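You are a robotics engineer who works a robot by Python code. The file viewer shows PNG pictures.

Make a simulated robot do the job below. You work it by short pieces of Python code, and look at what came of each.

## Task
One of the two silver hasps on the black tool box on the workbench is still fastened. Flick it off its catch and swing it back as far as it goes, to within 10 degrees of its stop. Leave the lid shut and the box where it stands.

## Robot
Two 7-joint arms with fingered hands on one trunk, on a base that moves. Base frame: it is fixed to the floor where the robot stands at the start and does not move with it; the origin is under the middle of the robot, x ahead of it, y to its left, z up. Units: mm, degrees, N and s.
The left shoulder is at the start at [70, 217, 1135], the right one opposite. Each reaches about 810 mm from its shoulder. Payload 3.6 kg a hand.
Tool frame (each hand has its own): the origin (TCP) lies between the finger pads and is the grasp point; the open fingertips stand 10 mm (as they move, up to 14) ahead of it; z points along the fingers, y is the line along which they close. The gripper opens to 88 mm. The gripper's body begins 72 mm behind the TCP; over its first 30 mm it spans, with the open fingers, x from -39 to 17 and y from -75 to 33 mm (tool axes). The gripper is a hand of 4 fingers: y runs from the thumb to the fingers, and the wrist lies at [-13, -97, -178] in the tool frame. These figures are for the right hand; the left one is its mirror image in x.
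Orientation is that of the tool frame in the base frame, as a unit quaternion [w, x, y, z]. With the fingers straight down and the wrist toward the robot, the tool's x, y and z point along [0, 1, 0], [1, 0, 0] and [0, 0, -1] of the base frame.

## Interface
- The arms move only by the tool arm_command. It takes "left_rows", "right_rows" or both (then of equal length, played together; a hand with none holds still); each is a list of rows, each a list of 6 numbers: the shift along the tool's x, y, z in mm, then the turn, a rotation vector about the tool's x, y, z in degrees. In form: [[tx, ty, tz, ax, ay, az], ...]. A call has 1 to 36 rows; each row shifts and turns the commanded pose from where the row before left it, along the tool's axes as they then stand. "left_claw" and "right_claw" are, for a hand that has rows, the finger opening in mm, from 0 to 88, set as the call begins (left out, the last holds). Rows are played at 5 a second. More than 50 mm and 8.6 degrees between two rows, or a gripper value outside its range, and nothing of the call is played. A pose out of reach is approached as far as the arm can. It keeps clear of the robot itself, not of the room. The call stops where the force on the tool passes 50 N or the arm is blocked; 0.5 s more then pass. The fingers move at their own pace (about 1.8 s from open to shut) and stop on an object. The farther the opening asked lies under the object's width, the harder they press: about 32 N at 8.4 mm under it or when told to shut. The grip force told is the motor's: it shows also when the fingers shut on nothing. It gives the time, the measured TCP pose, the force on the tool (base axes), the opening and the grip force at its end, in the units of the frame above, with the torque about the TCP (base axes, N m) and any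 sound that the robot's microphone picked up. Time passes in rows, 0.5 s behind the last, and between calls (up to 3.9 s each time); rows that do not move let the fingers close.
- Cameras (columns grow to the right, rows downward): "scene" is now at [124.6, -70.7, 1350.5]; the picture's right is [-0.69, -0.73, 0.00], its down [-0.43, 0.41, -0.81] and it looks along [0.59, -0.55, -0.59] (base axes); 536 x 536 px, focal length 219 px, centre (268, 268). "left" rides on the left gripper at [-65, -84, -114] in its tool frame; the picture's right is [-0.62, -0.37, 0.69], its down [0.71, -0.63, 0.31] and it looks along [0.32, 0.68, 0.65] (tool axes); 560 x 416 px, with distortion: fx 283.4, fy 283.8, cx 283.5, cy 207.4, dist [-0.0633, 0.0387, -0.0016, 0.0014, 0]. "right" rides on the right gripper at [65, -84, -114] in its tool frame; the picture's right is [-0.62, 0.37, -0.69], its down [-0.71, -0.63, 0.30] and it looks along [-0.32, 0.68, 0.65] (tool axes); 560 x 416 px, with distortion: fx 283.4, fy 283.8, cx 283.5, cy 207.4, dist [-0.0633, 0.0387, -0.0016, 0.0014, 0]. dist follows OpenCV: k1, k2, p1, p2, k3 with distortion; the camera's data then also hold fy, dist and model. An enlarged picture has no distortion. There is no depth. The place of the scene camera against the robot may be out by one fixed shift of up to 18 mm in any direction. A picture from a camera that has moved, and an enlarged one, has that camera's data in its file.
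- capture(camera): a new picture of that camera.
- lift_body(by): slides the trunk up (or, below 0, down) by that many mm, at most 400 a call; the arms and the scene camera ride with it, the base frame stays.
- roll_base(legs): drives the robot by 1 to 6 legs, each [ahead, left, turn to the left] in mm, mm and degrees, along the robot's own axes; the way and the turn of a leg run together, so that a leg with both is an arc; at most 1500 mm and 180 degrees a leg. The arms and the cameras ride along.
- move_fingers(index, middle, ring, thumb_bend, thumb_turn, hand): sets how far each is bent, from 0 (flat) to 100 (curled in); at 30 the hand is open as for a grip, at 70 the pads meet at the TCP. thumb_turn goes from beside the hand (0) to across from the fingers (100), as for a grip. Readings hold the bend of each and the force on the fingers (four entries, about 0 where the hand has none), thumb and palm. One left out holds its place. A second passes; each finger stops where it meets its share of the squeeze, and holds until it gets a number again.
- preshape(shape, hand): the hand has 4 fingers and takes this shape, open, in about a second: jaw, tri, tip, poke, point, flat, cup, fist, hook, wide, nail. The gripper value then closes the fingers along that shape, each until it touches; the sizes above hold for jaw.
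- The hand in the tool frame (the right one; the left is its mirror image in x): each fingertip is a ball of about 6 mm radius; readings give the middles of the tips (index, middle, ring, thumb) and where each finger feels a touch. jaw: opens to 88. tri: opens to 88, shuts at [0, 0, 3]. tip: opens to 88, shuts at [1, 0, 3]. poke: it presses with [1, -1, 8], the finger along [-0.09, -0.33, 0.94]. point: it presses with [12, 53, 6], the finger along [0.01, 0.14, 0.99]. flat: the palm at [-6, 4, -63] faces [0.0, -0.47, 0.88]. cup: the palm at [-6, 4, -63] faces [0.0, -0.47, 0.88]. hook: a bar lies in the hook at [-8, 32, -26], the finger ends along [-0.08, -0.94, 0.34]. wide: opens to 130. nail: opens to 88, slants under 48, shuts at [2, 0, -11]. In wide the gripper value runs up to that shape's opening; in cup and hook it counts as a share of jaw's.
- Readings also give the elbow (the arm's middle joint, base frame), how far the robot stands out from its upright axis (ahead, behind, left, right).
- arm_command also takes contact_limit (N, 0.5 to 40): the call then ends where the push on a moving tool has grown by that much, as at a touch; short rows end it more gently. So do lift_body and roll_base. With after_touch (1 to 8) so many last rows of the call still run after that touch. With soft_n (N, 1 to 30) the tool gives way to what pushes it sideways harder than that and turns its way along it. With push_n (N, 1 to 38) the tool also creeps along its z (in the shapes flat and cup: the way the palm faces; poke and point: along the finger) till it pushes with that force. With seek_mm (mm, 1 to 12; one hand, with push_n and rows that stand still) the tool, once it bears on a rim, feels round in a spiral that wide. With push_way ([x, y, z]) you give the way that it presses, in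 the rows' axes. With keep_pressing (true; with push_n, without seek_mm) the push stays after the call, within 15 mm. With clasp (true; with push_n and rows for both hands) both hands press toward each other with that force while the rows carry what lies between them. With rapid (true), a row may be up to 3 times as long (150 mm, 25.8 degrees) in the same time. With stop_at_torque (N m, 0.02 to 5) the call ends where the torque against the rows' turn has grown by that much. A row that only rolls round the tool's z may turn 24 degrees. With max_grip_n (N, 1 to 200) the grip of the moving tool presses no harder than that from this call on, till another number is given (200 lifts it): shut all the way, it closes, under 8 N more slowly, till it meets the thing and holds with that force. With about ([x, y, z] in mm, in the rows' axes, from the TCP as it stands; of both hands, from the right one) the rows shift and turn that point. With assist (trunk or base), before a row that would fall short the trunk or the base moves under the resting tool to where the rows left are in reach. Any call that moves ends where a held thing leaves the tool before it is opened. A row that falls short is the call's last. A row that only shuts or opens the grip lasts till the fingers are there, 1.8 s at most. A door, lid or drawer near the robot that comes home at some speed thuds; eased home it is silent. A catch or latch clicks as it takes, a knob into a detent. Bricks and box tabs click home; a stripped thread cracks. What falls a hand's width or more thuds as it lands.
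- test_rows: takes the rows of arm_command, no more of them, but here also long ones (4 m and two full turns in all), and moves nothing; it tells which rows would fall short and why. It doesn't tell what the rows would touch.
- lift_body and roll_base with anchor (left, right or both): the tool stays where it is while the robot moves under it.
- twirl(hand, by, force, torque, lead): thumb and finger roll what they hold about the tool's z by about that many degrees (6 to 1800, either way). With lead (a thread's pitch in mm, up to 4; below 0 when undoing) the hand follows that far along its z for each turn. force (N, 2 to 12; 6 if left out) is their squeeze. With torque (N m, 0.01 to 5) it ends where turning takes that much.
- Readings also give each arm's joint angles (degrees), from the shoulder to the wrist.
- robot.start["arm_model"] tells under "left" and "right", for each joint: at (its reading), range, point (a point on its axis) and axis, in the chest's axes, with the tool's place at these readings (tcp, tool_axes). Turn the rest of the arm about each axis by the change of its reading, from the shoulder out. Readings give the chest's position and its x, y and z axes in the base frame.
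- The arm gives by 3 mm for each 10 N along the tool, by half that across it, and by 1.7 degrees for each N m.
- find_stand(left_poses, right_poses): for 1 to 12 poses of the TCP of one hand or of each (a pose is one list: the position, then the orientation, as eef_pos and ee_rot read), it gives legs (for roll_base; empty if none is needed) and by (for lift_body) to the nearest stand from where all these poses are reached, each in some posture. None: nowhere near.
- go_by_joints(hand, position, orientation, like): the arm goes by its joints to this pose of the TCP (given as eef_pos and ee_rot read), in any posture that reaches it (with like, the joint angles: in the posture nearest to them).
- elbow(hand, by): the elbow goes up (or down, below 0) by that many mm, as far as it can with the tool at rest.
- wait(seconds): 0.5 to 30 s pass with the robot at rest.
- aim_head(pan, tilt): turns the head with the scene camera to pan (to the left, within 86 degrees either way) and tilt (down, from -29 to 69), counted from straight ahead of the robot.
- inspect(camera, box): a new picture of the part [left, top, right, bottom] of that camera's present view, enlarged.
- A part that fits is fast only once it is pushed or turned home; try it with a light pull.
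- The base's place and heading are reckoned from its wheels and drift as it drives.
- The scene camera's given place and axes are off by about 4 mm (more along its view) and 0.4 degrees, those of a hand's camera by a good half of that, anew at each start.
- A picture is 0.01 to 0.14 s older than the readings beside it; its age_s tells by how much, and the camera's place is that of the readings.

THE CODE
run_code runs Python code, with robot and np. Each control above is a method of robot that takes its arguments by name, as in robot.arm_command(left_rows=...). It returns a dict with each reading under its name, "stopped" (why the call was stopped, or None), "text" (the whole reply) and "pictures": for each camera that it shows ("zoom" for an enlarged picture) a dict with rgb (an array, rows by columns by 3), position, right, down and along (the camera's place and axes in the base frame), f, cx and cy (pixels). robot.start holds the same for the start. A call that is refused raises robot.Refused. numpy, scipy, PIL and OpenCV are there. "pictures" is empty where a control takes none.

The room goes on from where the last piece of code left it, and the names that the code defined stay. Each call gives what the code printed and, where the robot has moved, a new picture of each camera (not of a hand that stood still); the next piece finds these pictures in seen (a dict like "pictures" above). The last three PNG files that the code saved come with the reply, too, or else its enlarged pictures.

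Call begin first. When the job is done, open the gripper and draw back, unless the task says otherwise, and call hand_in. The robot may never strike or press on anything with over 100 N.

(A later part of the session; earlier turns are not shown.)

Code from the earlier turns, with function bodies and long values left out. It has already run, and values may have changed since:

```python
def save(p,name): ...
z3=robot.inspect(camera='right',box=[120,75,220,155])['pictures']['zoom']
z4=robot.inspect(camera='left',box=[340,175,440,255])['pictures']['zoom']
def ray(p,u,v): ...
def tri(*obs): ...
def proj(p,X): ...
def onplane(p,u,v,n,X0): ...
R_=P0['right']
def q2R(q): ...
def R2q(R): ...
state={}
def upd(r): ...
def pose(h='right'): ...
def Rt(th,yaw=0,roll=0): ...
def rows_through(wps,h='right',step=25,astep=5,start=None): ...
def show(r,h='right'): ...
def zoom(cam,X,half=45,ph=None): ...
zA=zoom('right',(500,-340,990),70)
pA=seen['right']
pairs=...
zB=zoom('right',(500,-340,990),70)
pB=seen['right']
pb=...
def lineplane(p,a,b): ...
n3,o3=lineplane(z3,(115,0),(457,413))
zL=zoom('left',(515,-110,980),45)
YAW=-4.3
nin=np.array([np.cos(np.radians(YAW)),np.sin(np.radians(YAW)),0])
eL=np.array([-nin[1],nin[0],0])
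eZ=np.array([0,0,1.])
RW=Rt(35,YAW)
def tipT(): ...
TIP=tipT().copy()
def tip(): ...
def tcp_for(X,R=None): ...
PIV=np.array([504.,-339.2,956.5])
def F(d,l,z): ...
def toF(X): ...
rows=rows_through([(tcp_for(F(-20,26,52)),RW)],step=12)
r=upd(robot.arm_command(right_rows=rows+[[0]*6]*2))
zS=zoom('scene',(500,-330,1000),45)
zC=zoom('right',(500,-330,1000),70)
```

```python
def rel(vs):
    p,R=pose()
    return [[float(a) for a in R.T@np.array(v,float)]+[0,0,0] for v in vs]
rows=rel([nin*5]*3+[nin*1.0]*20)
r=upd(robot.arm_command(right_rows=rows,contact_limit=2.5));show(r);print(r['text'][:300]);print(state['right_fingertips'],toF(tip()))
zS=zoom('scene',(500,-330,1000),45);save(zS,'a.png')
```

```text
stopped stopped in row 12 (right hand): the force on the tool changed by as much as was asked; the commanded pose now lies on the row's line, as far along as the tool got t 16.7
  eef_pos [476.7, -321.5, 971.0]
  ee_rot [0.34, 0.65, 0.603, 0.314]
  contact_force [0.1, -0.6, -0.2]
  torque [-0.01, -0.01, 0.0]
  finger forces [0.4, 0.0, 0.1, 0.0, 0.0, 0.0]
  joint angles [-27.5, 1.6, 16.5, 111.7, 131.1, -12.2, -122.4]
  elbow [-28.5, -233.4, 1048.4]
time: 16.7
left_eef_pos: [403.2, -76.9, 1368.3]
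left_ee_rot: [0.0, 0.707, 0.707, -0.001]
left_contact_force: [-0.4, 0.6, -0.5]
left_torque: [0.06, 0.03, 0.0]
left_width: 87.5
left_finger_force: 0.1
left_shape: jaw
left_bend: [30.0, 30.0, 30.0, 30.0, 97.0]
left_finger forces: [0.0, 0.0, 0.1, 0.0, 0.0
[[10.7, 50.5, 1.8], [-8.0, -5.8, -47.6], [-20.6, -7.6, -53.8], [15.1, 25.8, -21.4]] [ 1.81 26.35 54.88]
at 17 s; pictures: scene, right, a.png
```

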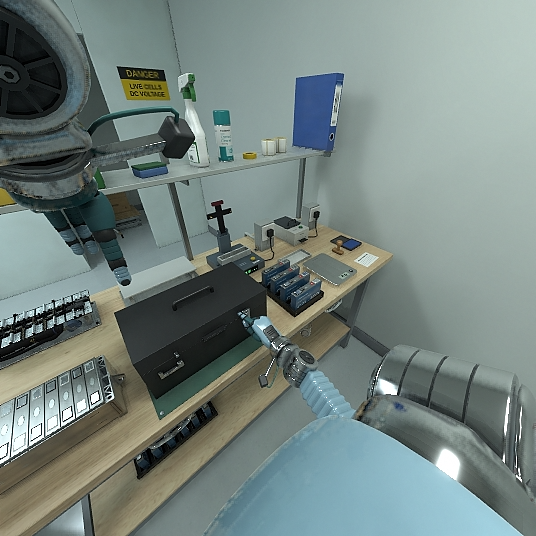

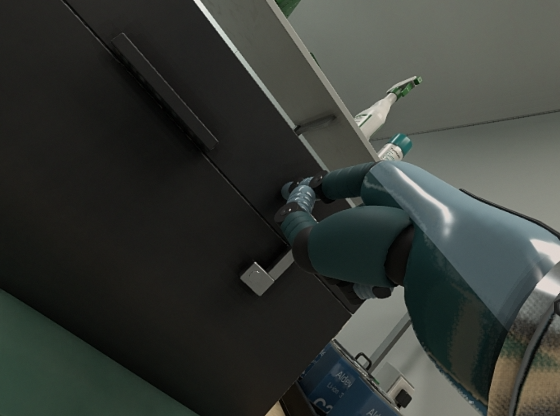

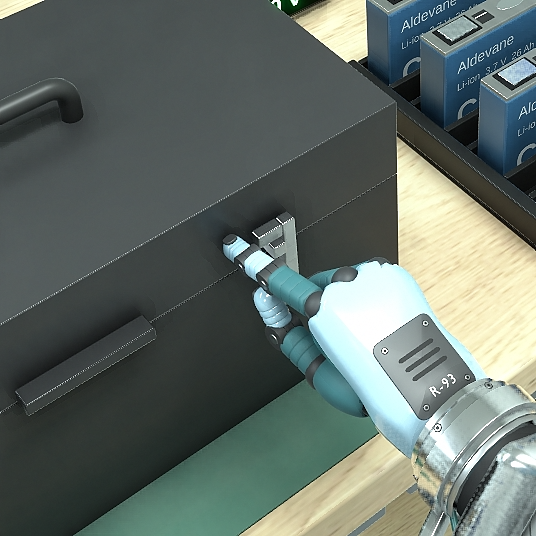

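```python
dtouch=toF(tip())[0]
r=upd(robot.arm_command(right_rows=rel([-nin*1.5-eZ*2])+[[0]*6]*3));show(r);print(state['right_fingertips'],toF(tip()))
# toe thickness from the first right-camera view (top plane of the toe)
a=onplane(z3,272,125,eZ,[0,0,1011.3]);b=onplane(z3,290,118,eZ,[0,0,1011.3]);print(toF(a),toF(b))
# left catch length and left hook from the left camera, on horizontal planes
for nm,q,z in(('catch back',(247,140),1002),('catch front',(278,168),1002),('toe back',(151,285),966.5),('toe front',(164,297),966.5)):
    print(nm,toF(onplane(zL,*q,eZ,[0,0,z])))
zS=zoom('scene',(505,-330,1005),20);save(zS,'a.png')
zC=zoom('right',(500,-339,975),70);save(zC,'b.png')
print(proj(zS,tip()))
```

```text
stopped None t 17.7
  eef_pos [476.1, -322.4, 968.1]
  ee_rot [0.34, 0.651, 0.602, 0.313]
  contact_force [-1.0, -0.2, 0.6]
  torque [-0.01, -0.02, 0.01]
  finger forces [1.0, 0.0, 0.0, 0.1, 0.0, 0.1]
  joint angles [-27.5, 1.2, 16.7, 111.3, 131.0, -12.7, -122.6]
  elbow [-33.9, -235.5, 1044.2]
[[11.8, 53.4, -0.4], [-8.0, -5.8, -47.6], [-20.6, -7.6, -53.8], [15.1, 25.8, -21.4]] [ 1.22 26.42 55.58]
[-2.68 11.06 54.8 ] [ 3.12 10.93 54.8 ]
catch back [  5.97 222.48  45.5 ]
catch front [ -5.22 221.47  45.5 ]
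toe back [  3.73 272.96  10.  ]
toe front [ -1.36 272.2   10.  ]
[200.09 293.66]
at 18 s; pictures: scene, a.png, b.png
```

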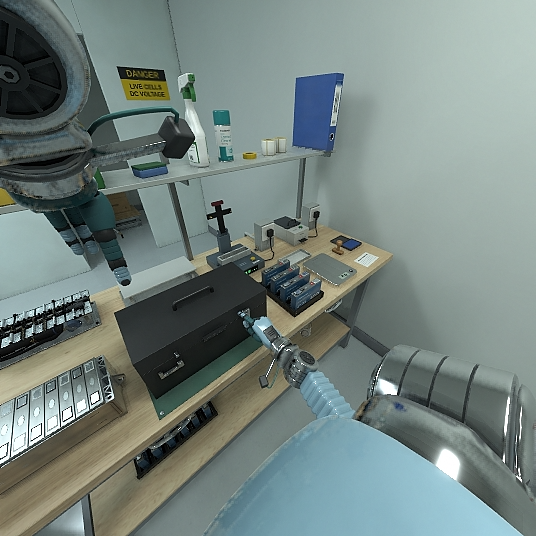

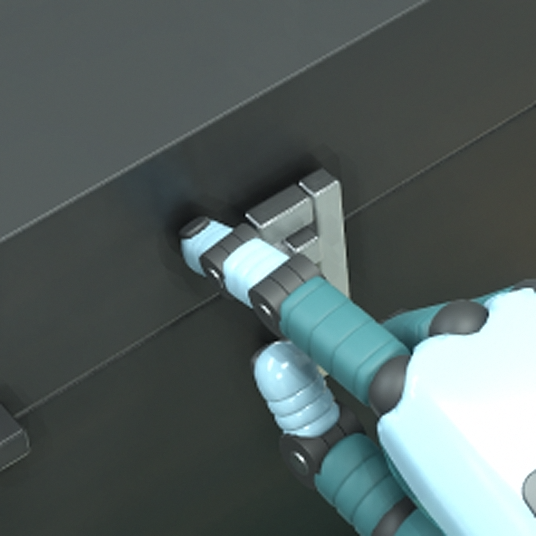

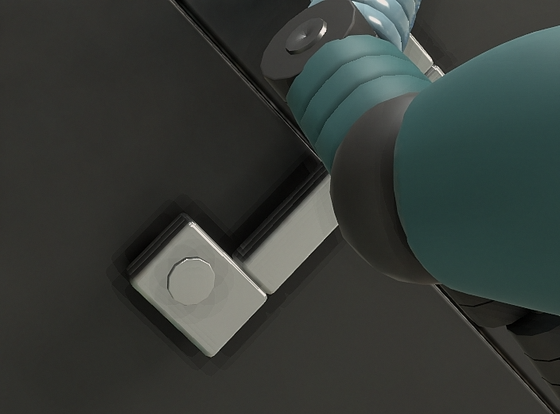

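```python
r=upd(robot.arm_command(right_rows=rel([-nin*1.5])+[[0]*6]*3));show(r);print(state['right_fingertips'][0],toF(tip()))
r=upd(robot.arm_command(right_rows=rel([-eL*1.5]*9),contact_limit=5));show(r);print(state['right_fingertips'][0],toF(tip()))
zS=zoom('scene',(505,-335,1000),22);save(zS,'a.png')
zC=zoom('right',(500,-339,975),70);save(zC,'b.png')
```

```text
stopped None t 18.5
  eef_pos [472.7, -322.3, 967.0]
  ee_rot [0.34, 0.651, 0.602, 0.313]
  contact_force [-1.0, 0.0, 1.3]
  torque [-0.02, -0.01, -0.01]
  finger forces [0.1, 0.1, 0.2, 0.0, 0.0, 0.1]
  joint angles [-27.9, 1.0, 16.9, 111.6, 131.0, -12.9, -122.6]
  elbow [-36.0, -231.3, 1049.0]
[11.8, 53.4, -0.4] [-2.17 26.26 54.48]
stopped None t 20.8
  eef_pos [475.1, -334.3, 967.5]
  ee_rot [0.34, 0.65, 0.603, 0.313]
  contact_force [-0.2, 0.5, 0.6]
  torque [-0.02, -0.03, -0.01]
  finger forces [0.4, 0.0, 0.0, 0.1, 0.0, 0.0]
  joint angles [-27.4, 2.5, 18.0, 110.6, 131.2, -13.5, -121.2]
  elbow [-33.2, -237.0, 1046.1]
[12.1, 51.5, 1.2] [ 1.31 14.9  52.49]
at 21 s; pictures: scene, right, a.png, b.png
```

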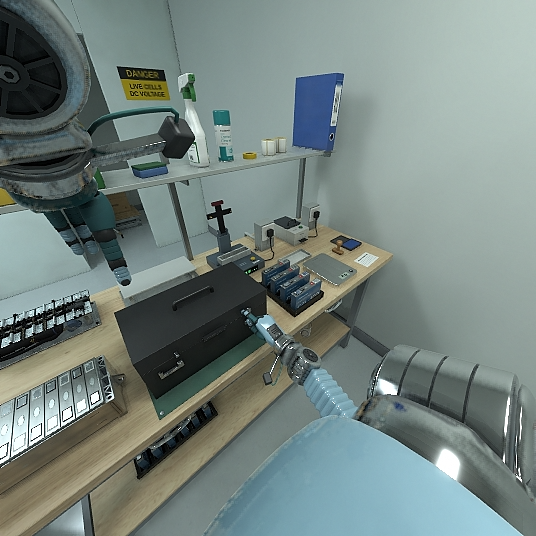

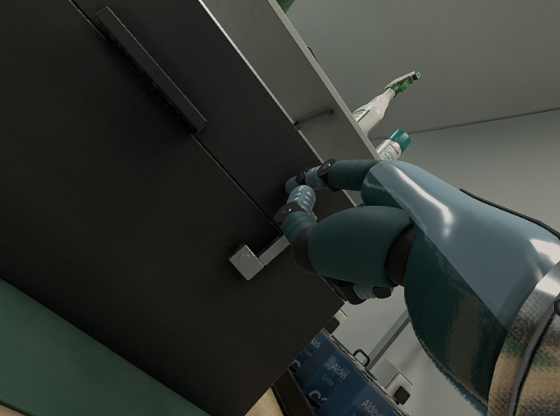

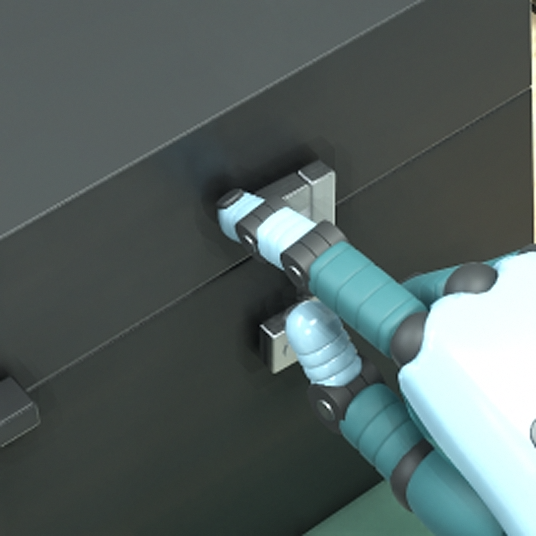

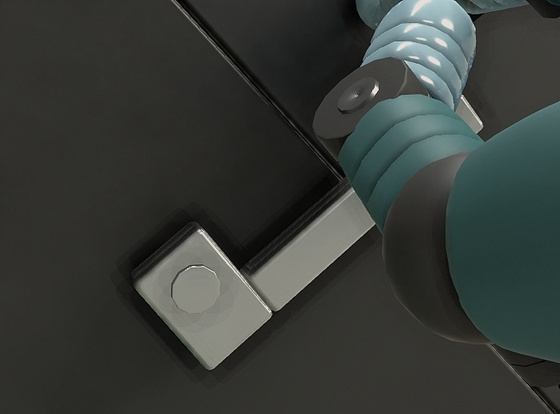

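```python
def ang(p,a,b,d=-3):
    A=toF(onplane(p,*a,nin,F(d,0,0)));B=toF(onplane(p,*b,nin,F(d,0,0)));v=B-A
    return round(float(np.degrees(np.arctan2(-v[1],v[2]))),1),A,B
print('start',ang(zA,(232,336),(400,184)),'now',ang(zC,(274,312),(376,224)))
def arcrows(a0,a1,rad,stepdeg=3):
    n=int(np.ceil(abs(a1-a0)/stepdeg));A=np.radians(np.linspace(a0,a1,n+1))
    pts=[F(0,-rad*np.sin(a),rad*np.cos(a)) for a in A]
    return rel([pts[i+1]-pts[i] for i in range(n)])
def polar():
    f=toF(tip());return 'd %.1f r %.1f a %.1f'%(f[0],np.hypot(f[1],f[2]),np.degrees(np.arctan2(-f[1],f[2])))
r=upd(robot.arm_command(right_rows=arcrows(-15,20,54.5),contact_limit=6));show(r);print(state['right_fingertips'][0],polar())
zS=zoom('scene',(505,-350,990),25);save(zS,'a.png')
zC=zoom('right',(500,-350,975),70);save(zC,'b.png')
```

```text
start (-0.1, array([ -3.  , -13.2 ,   7.35]), array([ -3.  , -13.15,  54.49])) now (5.4, array([ -3.  , -12.04,   5.68]), array([ -3.  , -14.1 ,  27.61]))
stopped None t 23.5
  eef_pos [471.2, -365.3, 966.7]
  ee_rot [0.34, 0.651, 0.602, 0.313]
  contact_force [-0.1, 1.1, 0.7]
  torque [0.02, -0.01, 0.01]
  finger forces [0.2, 0.0, 0.0, 0.0, 0.0, 0.0]
  joint angles [-26.8, 5.8, 21.5, 108.0, 131.9, -15.9, -117.9]
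  elbow [-32.3, -253.9, 1049.4]
[12.1, 51.5, 1.2] d -0.2 r 54.3 a 17.6
at 23 s; pictures: scene, right, a.png, b.png
```

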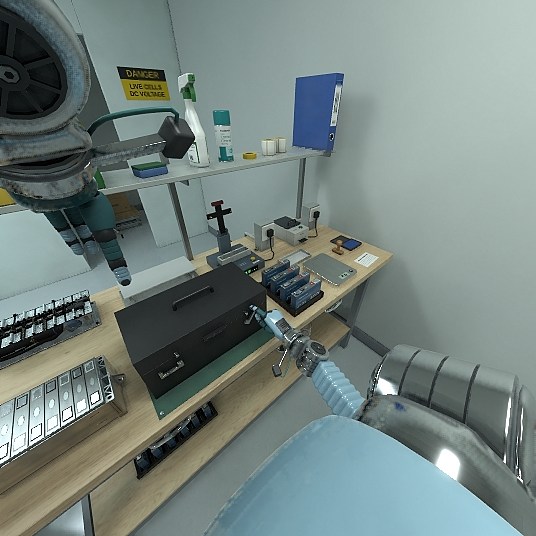

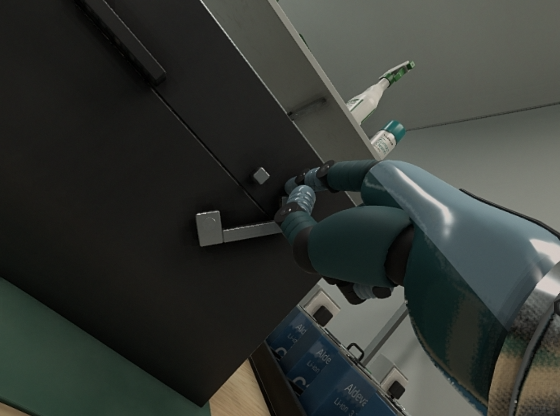

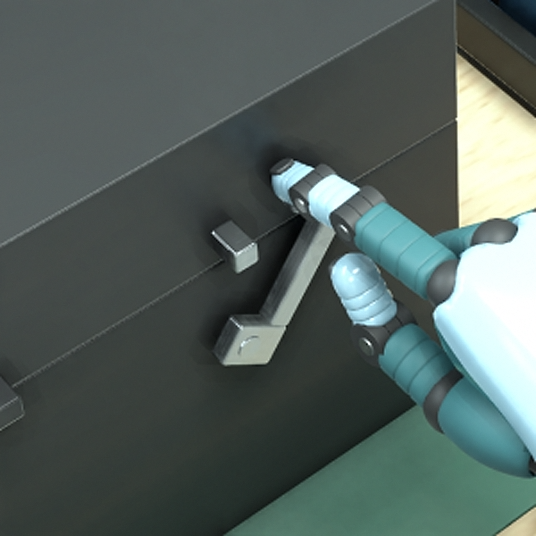

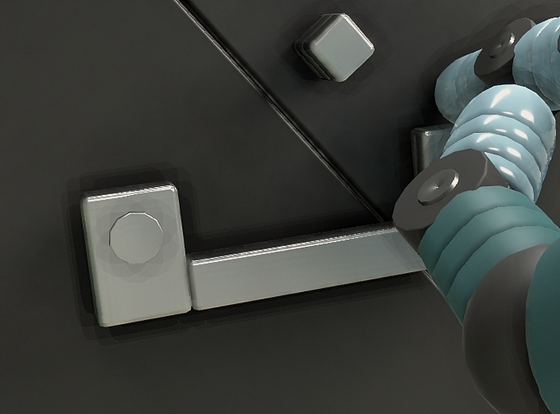

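```python
print(ang(zC,(192,309),(424,271)))
r=upd(robot.arm_command(right_rows=arcrows(19,60,54.0),contact_limit=5));show(r);print(state['right_fingertips'][0],polar())
zS=zoom('scene',(505,-360,975),25);save(zS,'a.png')
zC=zoom('right',(500,-360,965),75);save(zC,'b.png')
```

```text
(36.9, array([ -3.  , -12.42,  -2.12]), array([ -3.  , -35.02,  28.02]))
stopped None t 26.7
  eef_pos [470.1, -396.2, 942.3]
  ee_rot [0.34, 0.651, 0.602, 0.314]
  contact_force [0.1, 0.3, 0.6]
  torque [0.02, -0.05, 0.01]
  finger forces [0.4, 0.0, 0.0, 0.0, 0.0, 0.1]
  joint angles [-24.0, 6.5, 25.0, 100.3, 135.2, -22.0, -120.9]
  elbow [-17.2, -262.1, 1044.5]
[12.0, 53.2, -0.1] d 0.8 r 55.9 a 58.1
at 27 s; pictures: scene, right, a.png, b.png
```

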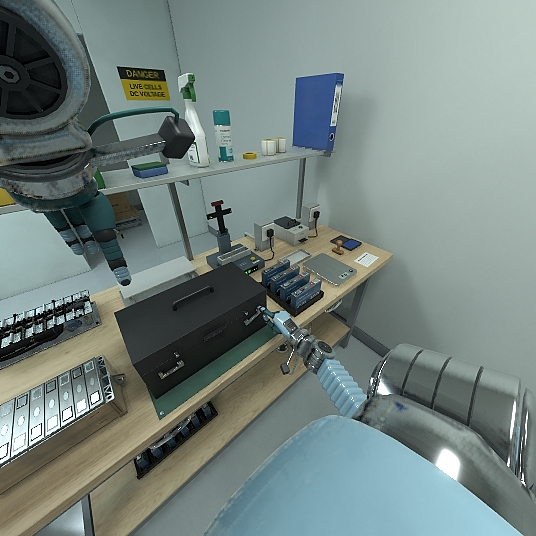

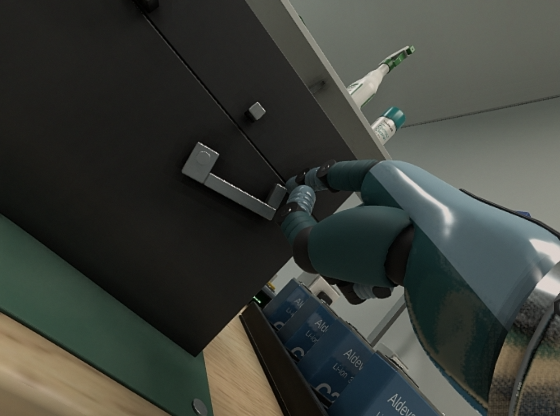

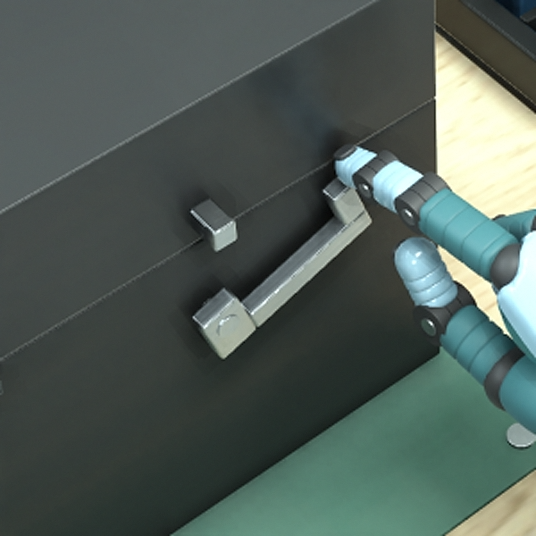

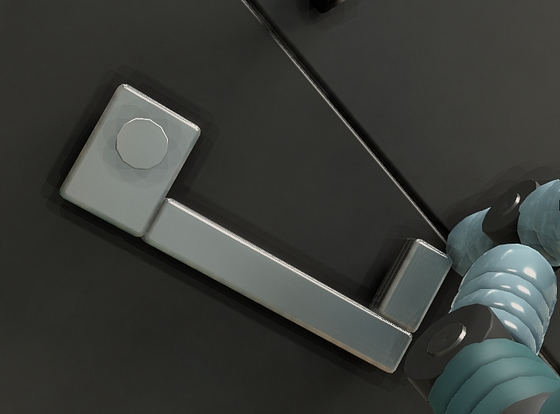

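```python
print(ang(zC,(143,238),(394,373)))
a=np.radians(58);rad=-np.sin(a)*eL+np.cos(a)*eZ
rows=rel([-rad*1.5]*2)+arcrows(59,83,53.0,2)
r=upd(robot.arm_command(right_rows=rows,contact_limit=3.5));show(r);print(state['right_fingertips'][0],polar())
zS=zoom('scene',(505,-360,965),25);save(zS,'a.png')
zC=zoom('right',(500,-365,955),80);save(zC,'b.png')
```

```text
(71.5, array([ -3.  ,  -9.42, -11.2 ]), array([ -3.  , -54.24,   3.75]))
stopped stopped in row 14 (right hand): the force on the tool changed by as much as was asked; the commanded pose now lies on the row's line, as far along as the tool got t 30.5
  eef_pos [468.0, -403.3, 920.6]
  ee_rot [0.338, 0.651, 0.602, 0.315]
  contact_force [0.3, -1.5, 0.1]
  torque [0.05, -0.04, -0.03]
  finger forces [1.3, 0.0, 0.0, 0.0, 0.0, 0.1]
  joint angles [-21.4, 4.7, 26.8, 94.8, 135.0, -26.4, -123.1]
  elbow [-4.0, -254.3, 1037.6]
[9.9, 50.0, 1.4] d -1.3 r 57.1 a 85.7
at 30 s; pictures: scene, right, a.png, b.png
```

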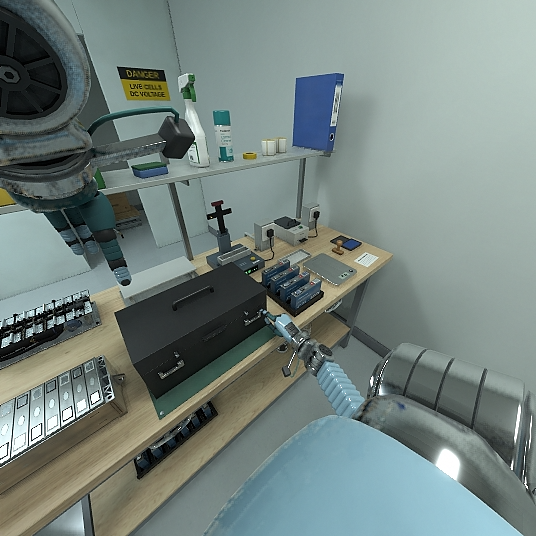

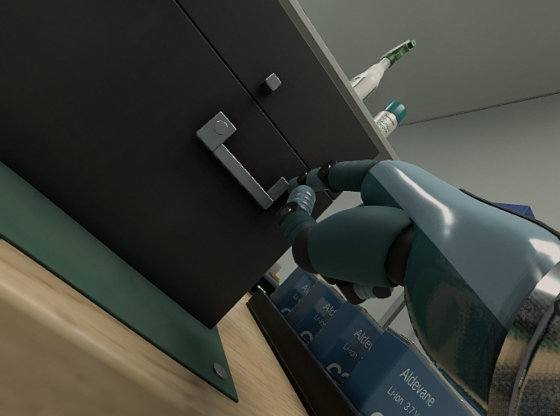

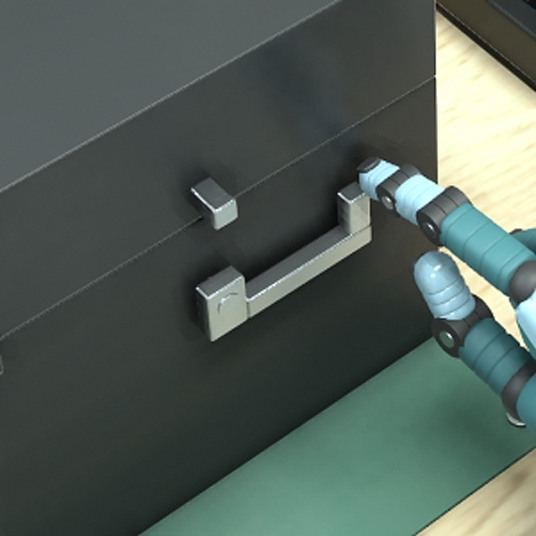

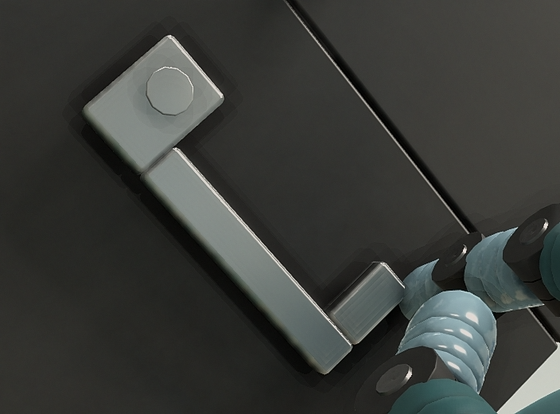

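```python
print(ang(zC,(142,174),(325,375)))
print('pivot',toF(onplane(zC,170,91,nin,F(-3,0,0))),'toe corners',toF(onplane(zC,382,261,nin,F(-3,0,0))),toF(onplane(zC,406,288,nin,F(-3,0,0))))
def goto_tip(pts,step=8,hold=2,**kw):
    cur=tip();vs=[]
    for X in pts:
        X=np.array(X);n=max(1,int(np.ceil(np.linalg.norm(X-cur)/step)));vs+=[(X-cur)/n]*n;cur=X
    return upd(robot.arm_command(right_rows=rel(vs)+[[0]*6]*hold,**kw))
f=toF(tip())
r=goto_tip([F(-4,f[1]-2,f[2]+6),F(-20,f[1]-2,f[2]+10),F(-20,-34,12),F(-1.5,-34,12)],step=6,contact_limit=4);show(r);print(state['right_fingertips'][0],toF(tip()))
zS=zoom('scene',(505,-360,965),25);save(zS,'a.png')
zC=zoom('right',(500,-365,955),80);save(zC,'b.png')
```

```text
(89.7, array([ -3.  ,  -5.63, -15.77]), array([ -3.  , -52.71, -15.56]))
pivot [-3.    1.3  -3.01] toe corners [ -3.   -44.72   6.35] [ -3.   -51.62   6.58]
stopped None t 33.9
  eef_pos [470.9, -376.8, 925.9]
  ee_rot [0.338, 0.651, 0.604, 0.313]
  contact_force [-0.1, 0.1, 0.0]
  torque [-0.02, 0.0, -0.01]
  finger forces [0.0, 0.1, 0.1, 0.0, 0.1, 0.0]
  joint angles [-22.4, 1.7, 25.1, 98.8, 131.7, -24.3, -122.4]
  elbow [-10.3, -237.4, 1038.9]
[11.9, 52.5, -0.3] [ -0.19 -28.05  12.48]
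at 34 s; pictures: scene, right, a.png, b.png
```

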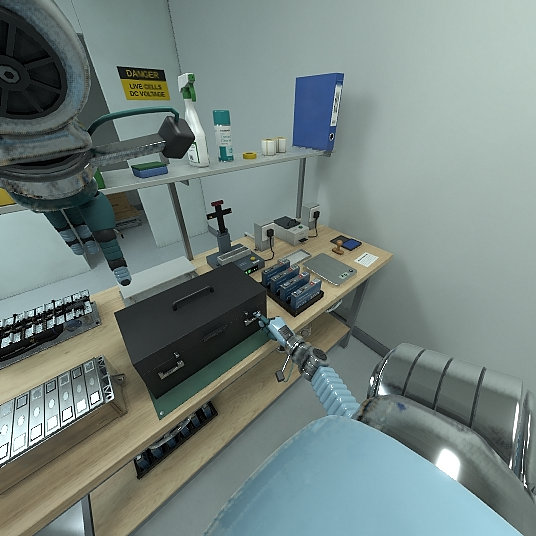

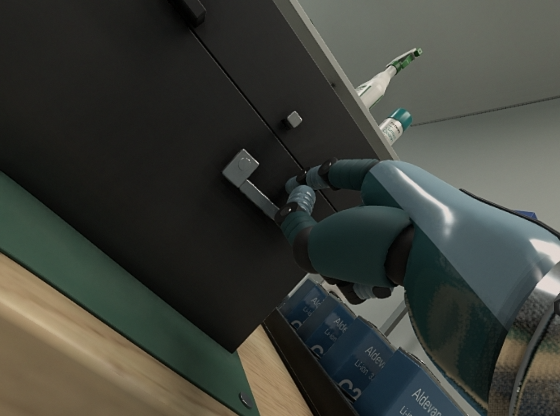

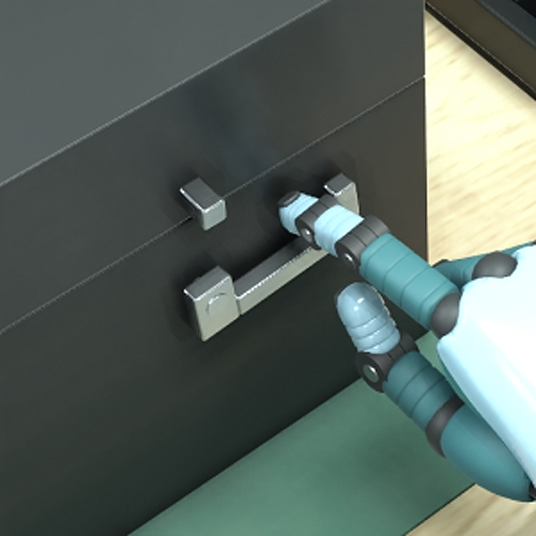

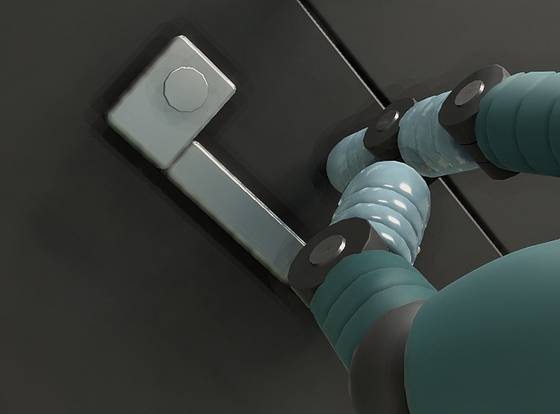

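```python
print(ang(zC,(165,169),(289,287)))
r=upd(robot.arm_command(right_rows=rel([-eL*2-eZ*3]*2+[-eZ*1.0]*22),contact_limit=4));show(r);print(state['right_fingertips'][0],toF(tip()))
zS=zoom('scene',(505,-360,955),25);save(zS,'a.png')
zC=zoom('right',(500,-365,950),80);save(zC,'b.png')
```

```text
(86.0, array([ -3.  ,  -6.01, -12.37]), array([ -3.  , -37.35, -10.16]))
stopped stopped in row 21 (right hand): the force on the tool changed by as much as was asked; the commanded pose now lies on the row's line, as far along as the tool got t 38.6
  eef_pos [468.1, -382.1, 909.8]
  ee_rot [0.34, 0.649, 0.602, 0.316]
  contact_force [1.0, -0.3, 3.4]
  torque [0.04, -0.12, 0.02]
  finger forces [4.0, 0.0, 0.0, 0.0, 0.0, 0.0]
  joint angles [-20.4, 1.0, 26.5, 93.9, 133.9, -27.8, -126.2]
  elbow [-3.1, -237.5, 1033.5]
[11.1, 53.7, -0.3] [ -2.29 -34.4   -2.35]
at 39 s; pictures: scene, right, a.png, b.png
```

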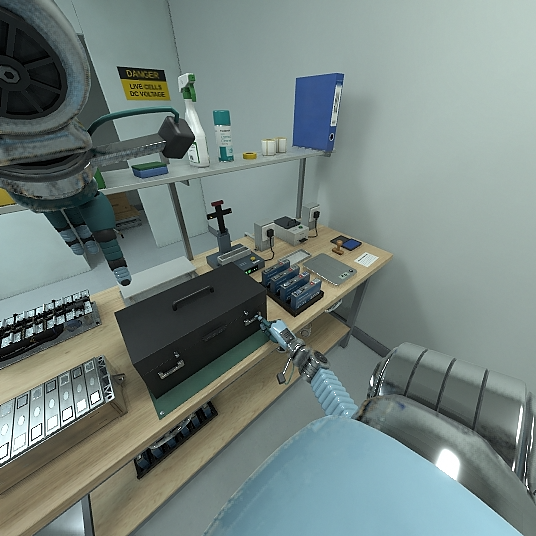

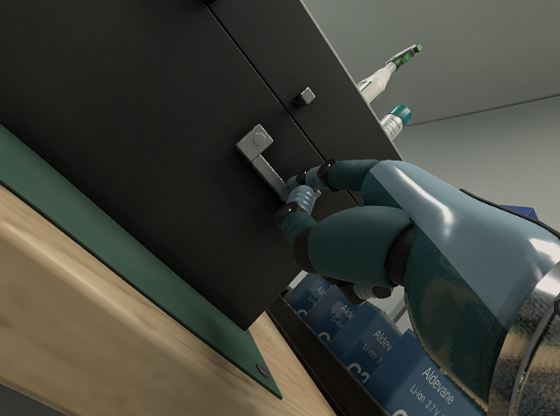

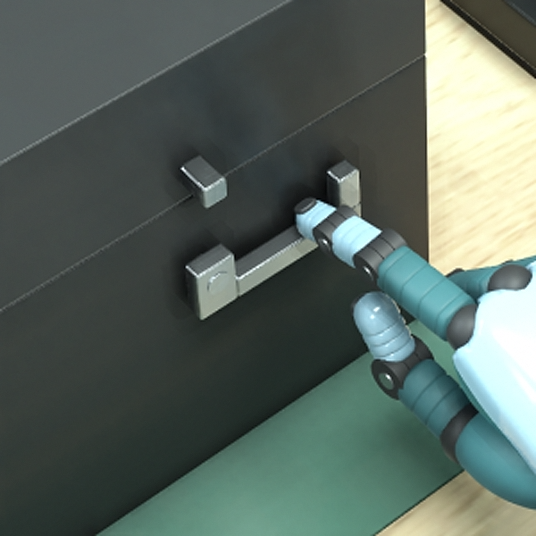

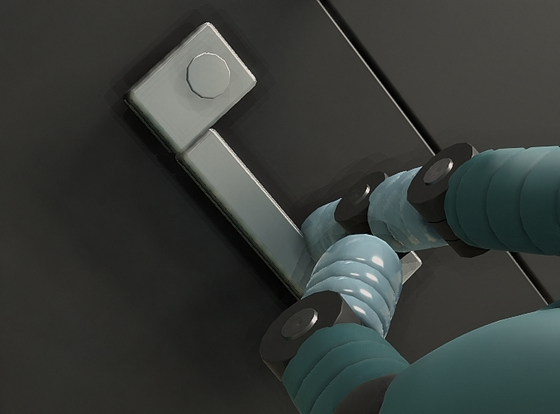

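```python
print('pressed',ang(zC,(177,156),(299,297)))
r=upd(robot.arm_command(right_rows=rel([eZ*3+eL*0.7]*4+[-nin*8]*3+[-nin*15+eZ*8]*3)+[[0]*6]*3));show(r);print(toF(tip()))
zC=zoom('right',(500,-365,955),60);save(zC,'b.png')
zS=zoom('scene',(510,-240,960),75);save(zS,'a.png')
```

```text
pressed (89.8, array([ -3.  ,  -5.42, -15.3 ]), array([ -3.  , -40.04, -15.17]))
stopped None t 41.3
  eef_pos [401.6, -374.0, 946.0]
  ee_rot [0.338, 0.651, 0.603, 0.314]
  contact_force [0.2, -0.3, 0.2]
  torque [-0.03, 0.02, 0.01]
  finger forces [0.0, 0.0, 0.0, 0.0, 0.0, 0.0]
  joint angles [-36.2, -1.0, 27.3, 110.4, 137.1, -26.3, -123.8]
  elbow [-74.5, -224.7, 1063.6]
[-68.68 -30.76  33.25]
at 41 s; pictures: scene, right, b.png, a.png
```

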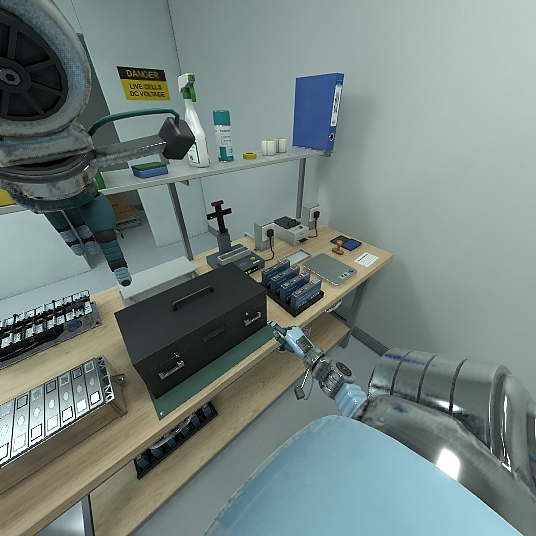

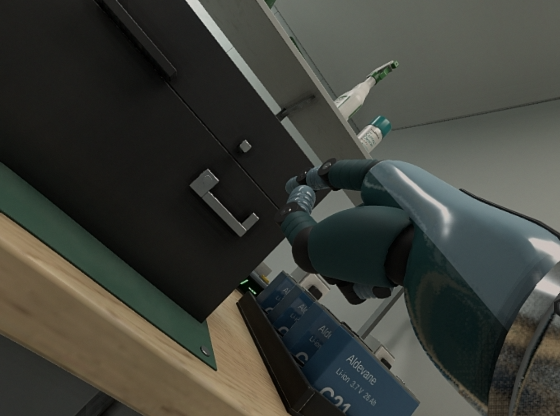

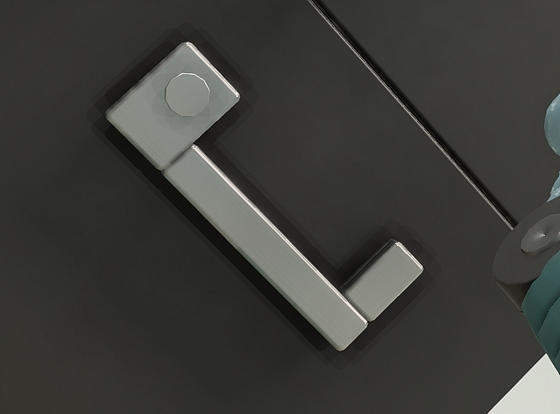

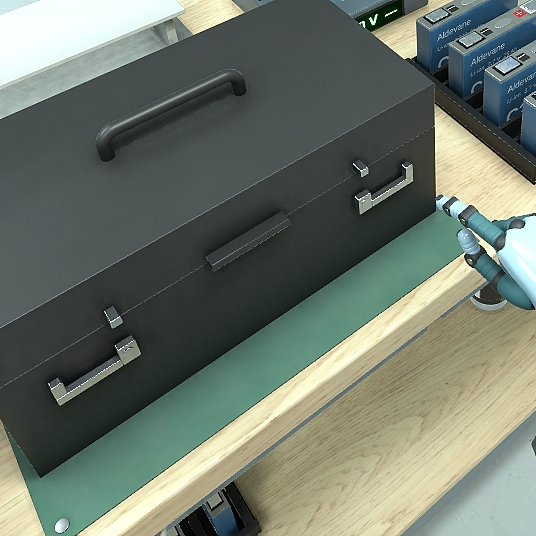

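```python
print('released',ang(zC,(161,170),(341,351)),ang(zC,(195,145),(368,322))[0],'seam',ang(zC,(312,0),(514,226))[0])
p,R=pose()
rows=rows_through([((370,-420,990),Rt(45))],step=15)
print(robot.test_rows(right_rows=rows)['text'])
r=upd(robot.arm_command(right_rows=rows,contact_limit=8));show(r)
r=upd(robot.preshape(shape='jaw',hand='right'))
r=upd(robot.wait(seconds=4));show(r);print(r['right_width'],r['right_shape'])
zC=zoom('right',(500,-360,965),50);save(zC,'b.png')
zS=zoom('scene',(510,-290,960),90);save(zS,'a.png')
```

```text
released (89.7, array([ -3.  ,  -5.66, -12.51]), array([ -3.  , -53.3 , -12.29])) 89.6 seam 89.5
every row is in reach
right fingertips at the last pose, as now bent (base frame): [[408.0, -407.0, 1026.0], [333.0, -427.0, 1018.0], [328.0, -440.0, 1020.0], [374.0, -404.0, 1022.0]]
stopped None t 44.6
  eef_pos [371.6, -420.6, 988.2]
  ee_rot [0.272, 0.653, 0.653, 0.27]
  contact_force [0.4, -0.3, 0.7]
  torque [0.05, 0.02, 0.01]
  finger forces [0.1, 0.0, 0.0, 0.1, 0.1, 0.0]
  joint angles [-52.3, 19.4, 33.6, 120.0, 136.0, -16.9, -100.7]
  elbow [-115.6, -323.9, 1126.7]
stopped None t 49.5
  eef_pos [371.6, -420.4, 987.9]
  ee_rot [0.272, 0.653, 0.653, 0.27]
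  contact_force [0.4, -0.5, -0.5]
  torque [0.02, -0.02, -0.01]
  finger forces [0.0, 0.0, 0.1, 0.0, 0.0, 0.0]
  joint angles [-52.2, 19.3, 33.6, 120.0, 136.0, -16.9, -100.8]
  elbow [-116.3, -323.4, 1127.6]
87.1 jaw
at 50 s; pictures: scene, right, b.png, a.png
```

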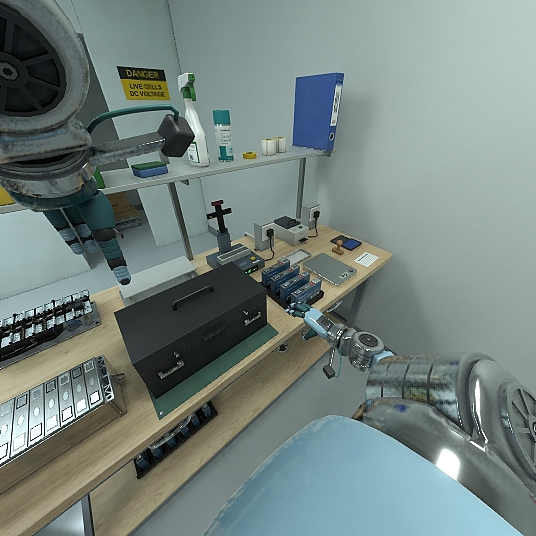

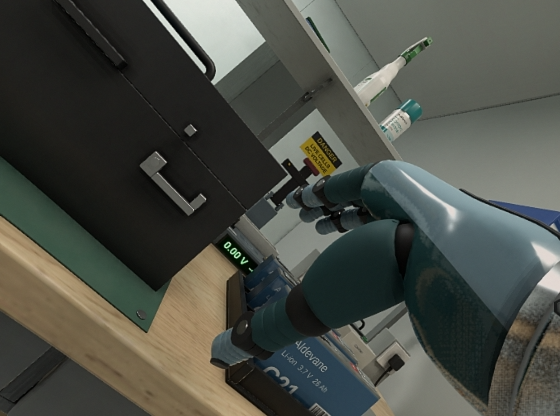

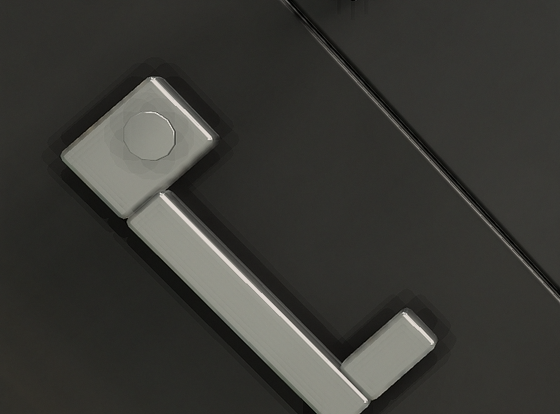

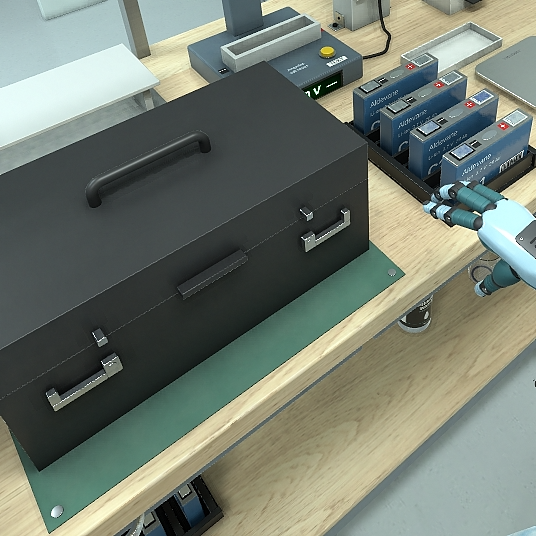

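Request:
hand_in()

```text
Handed in.
```

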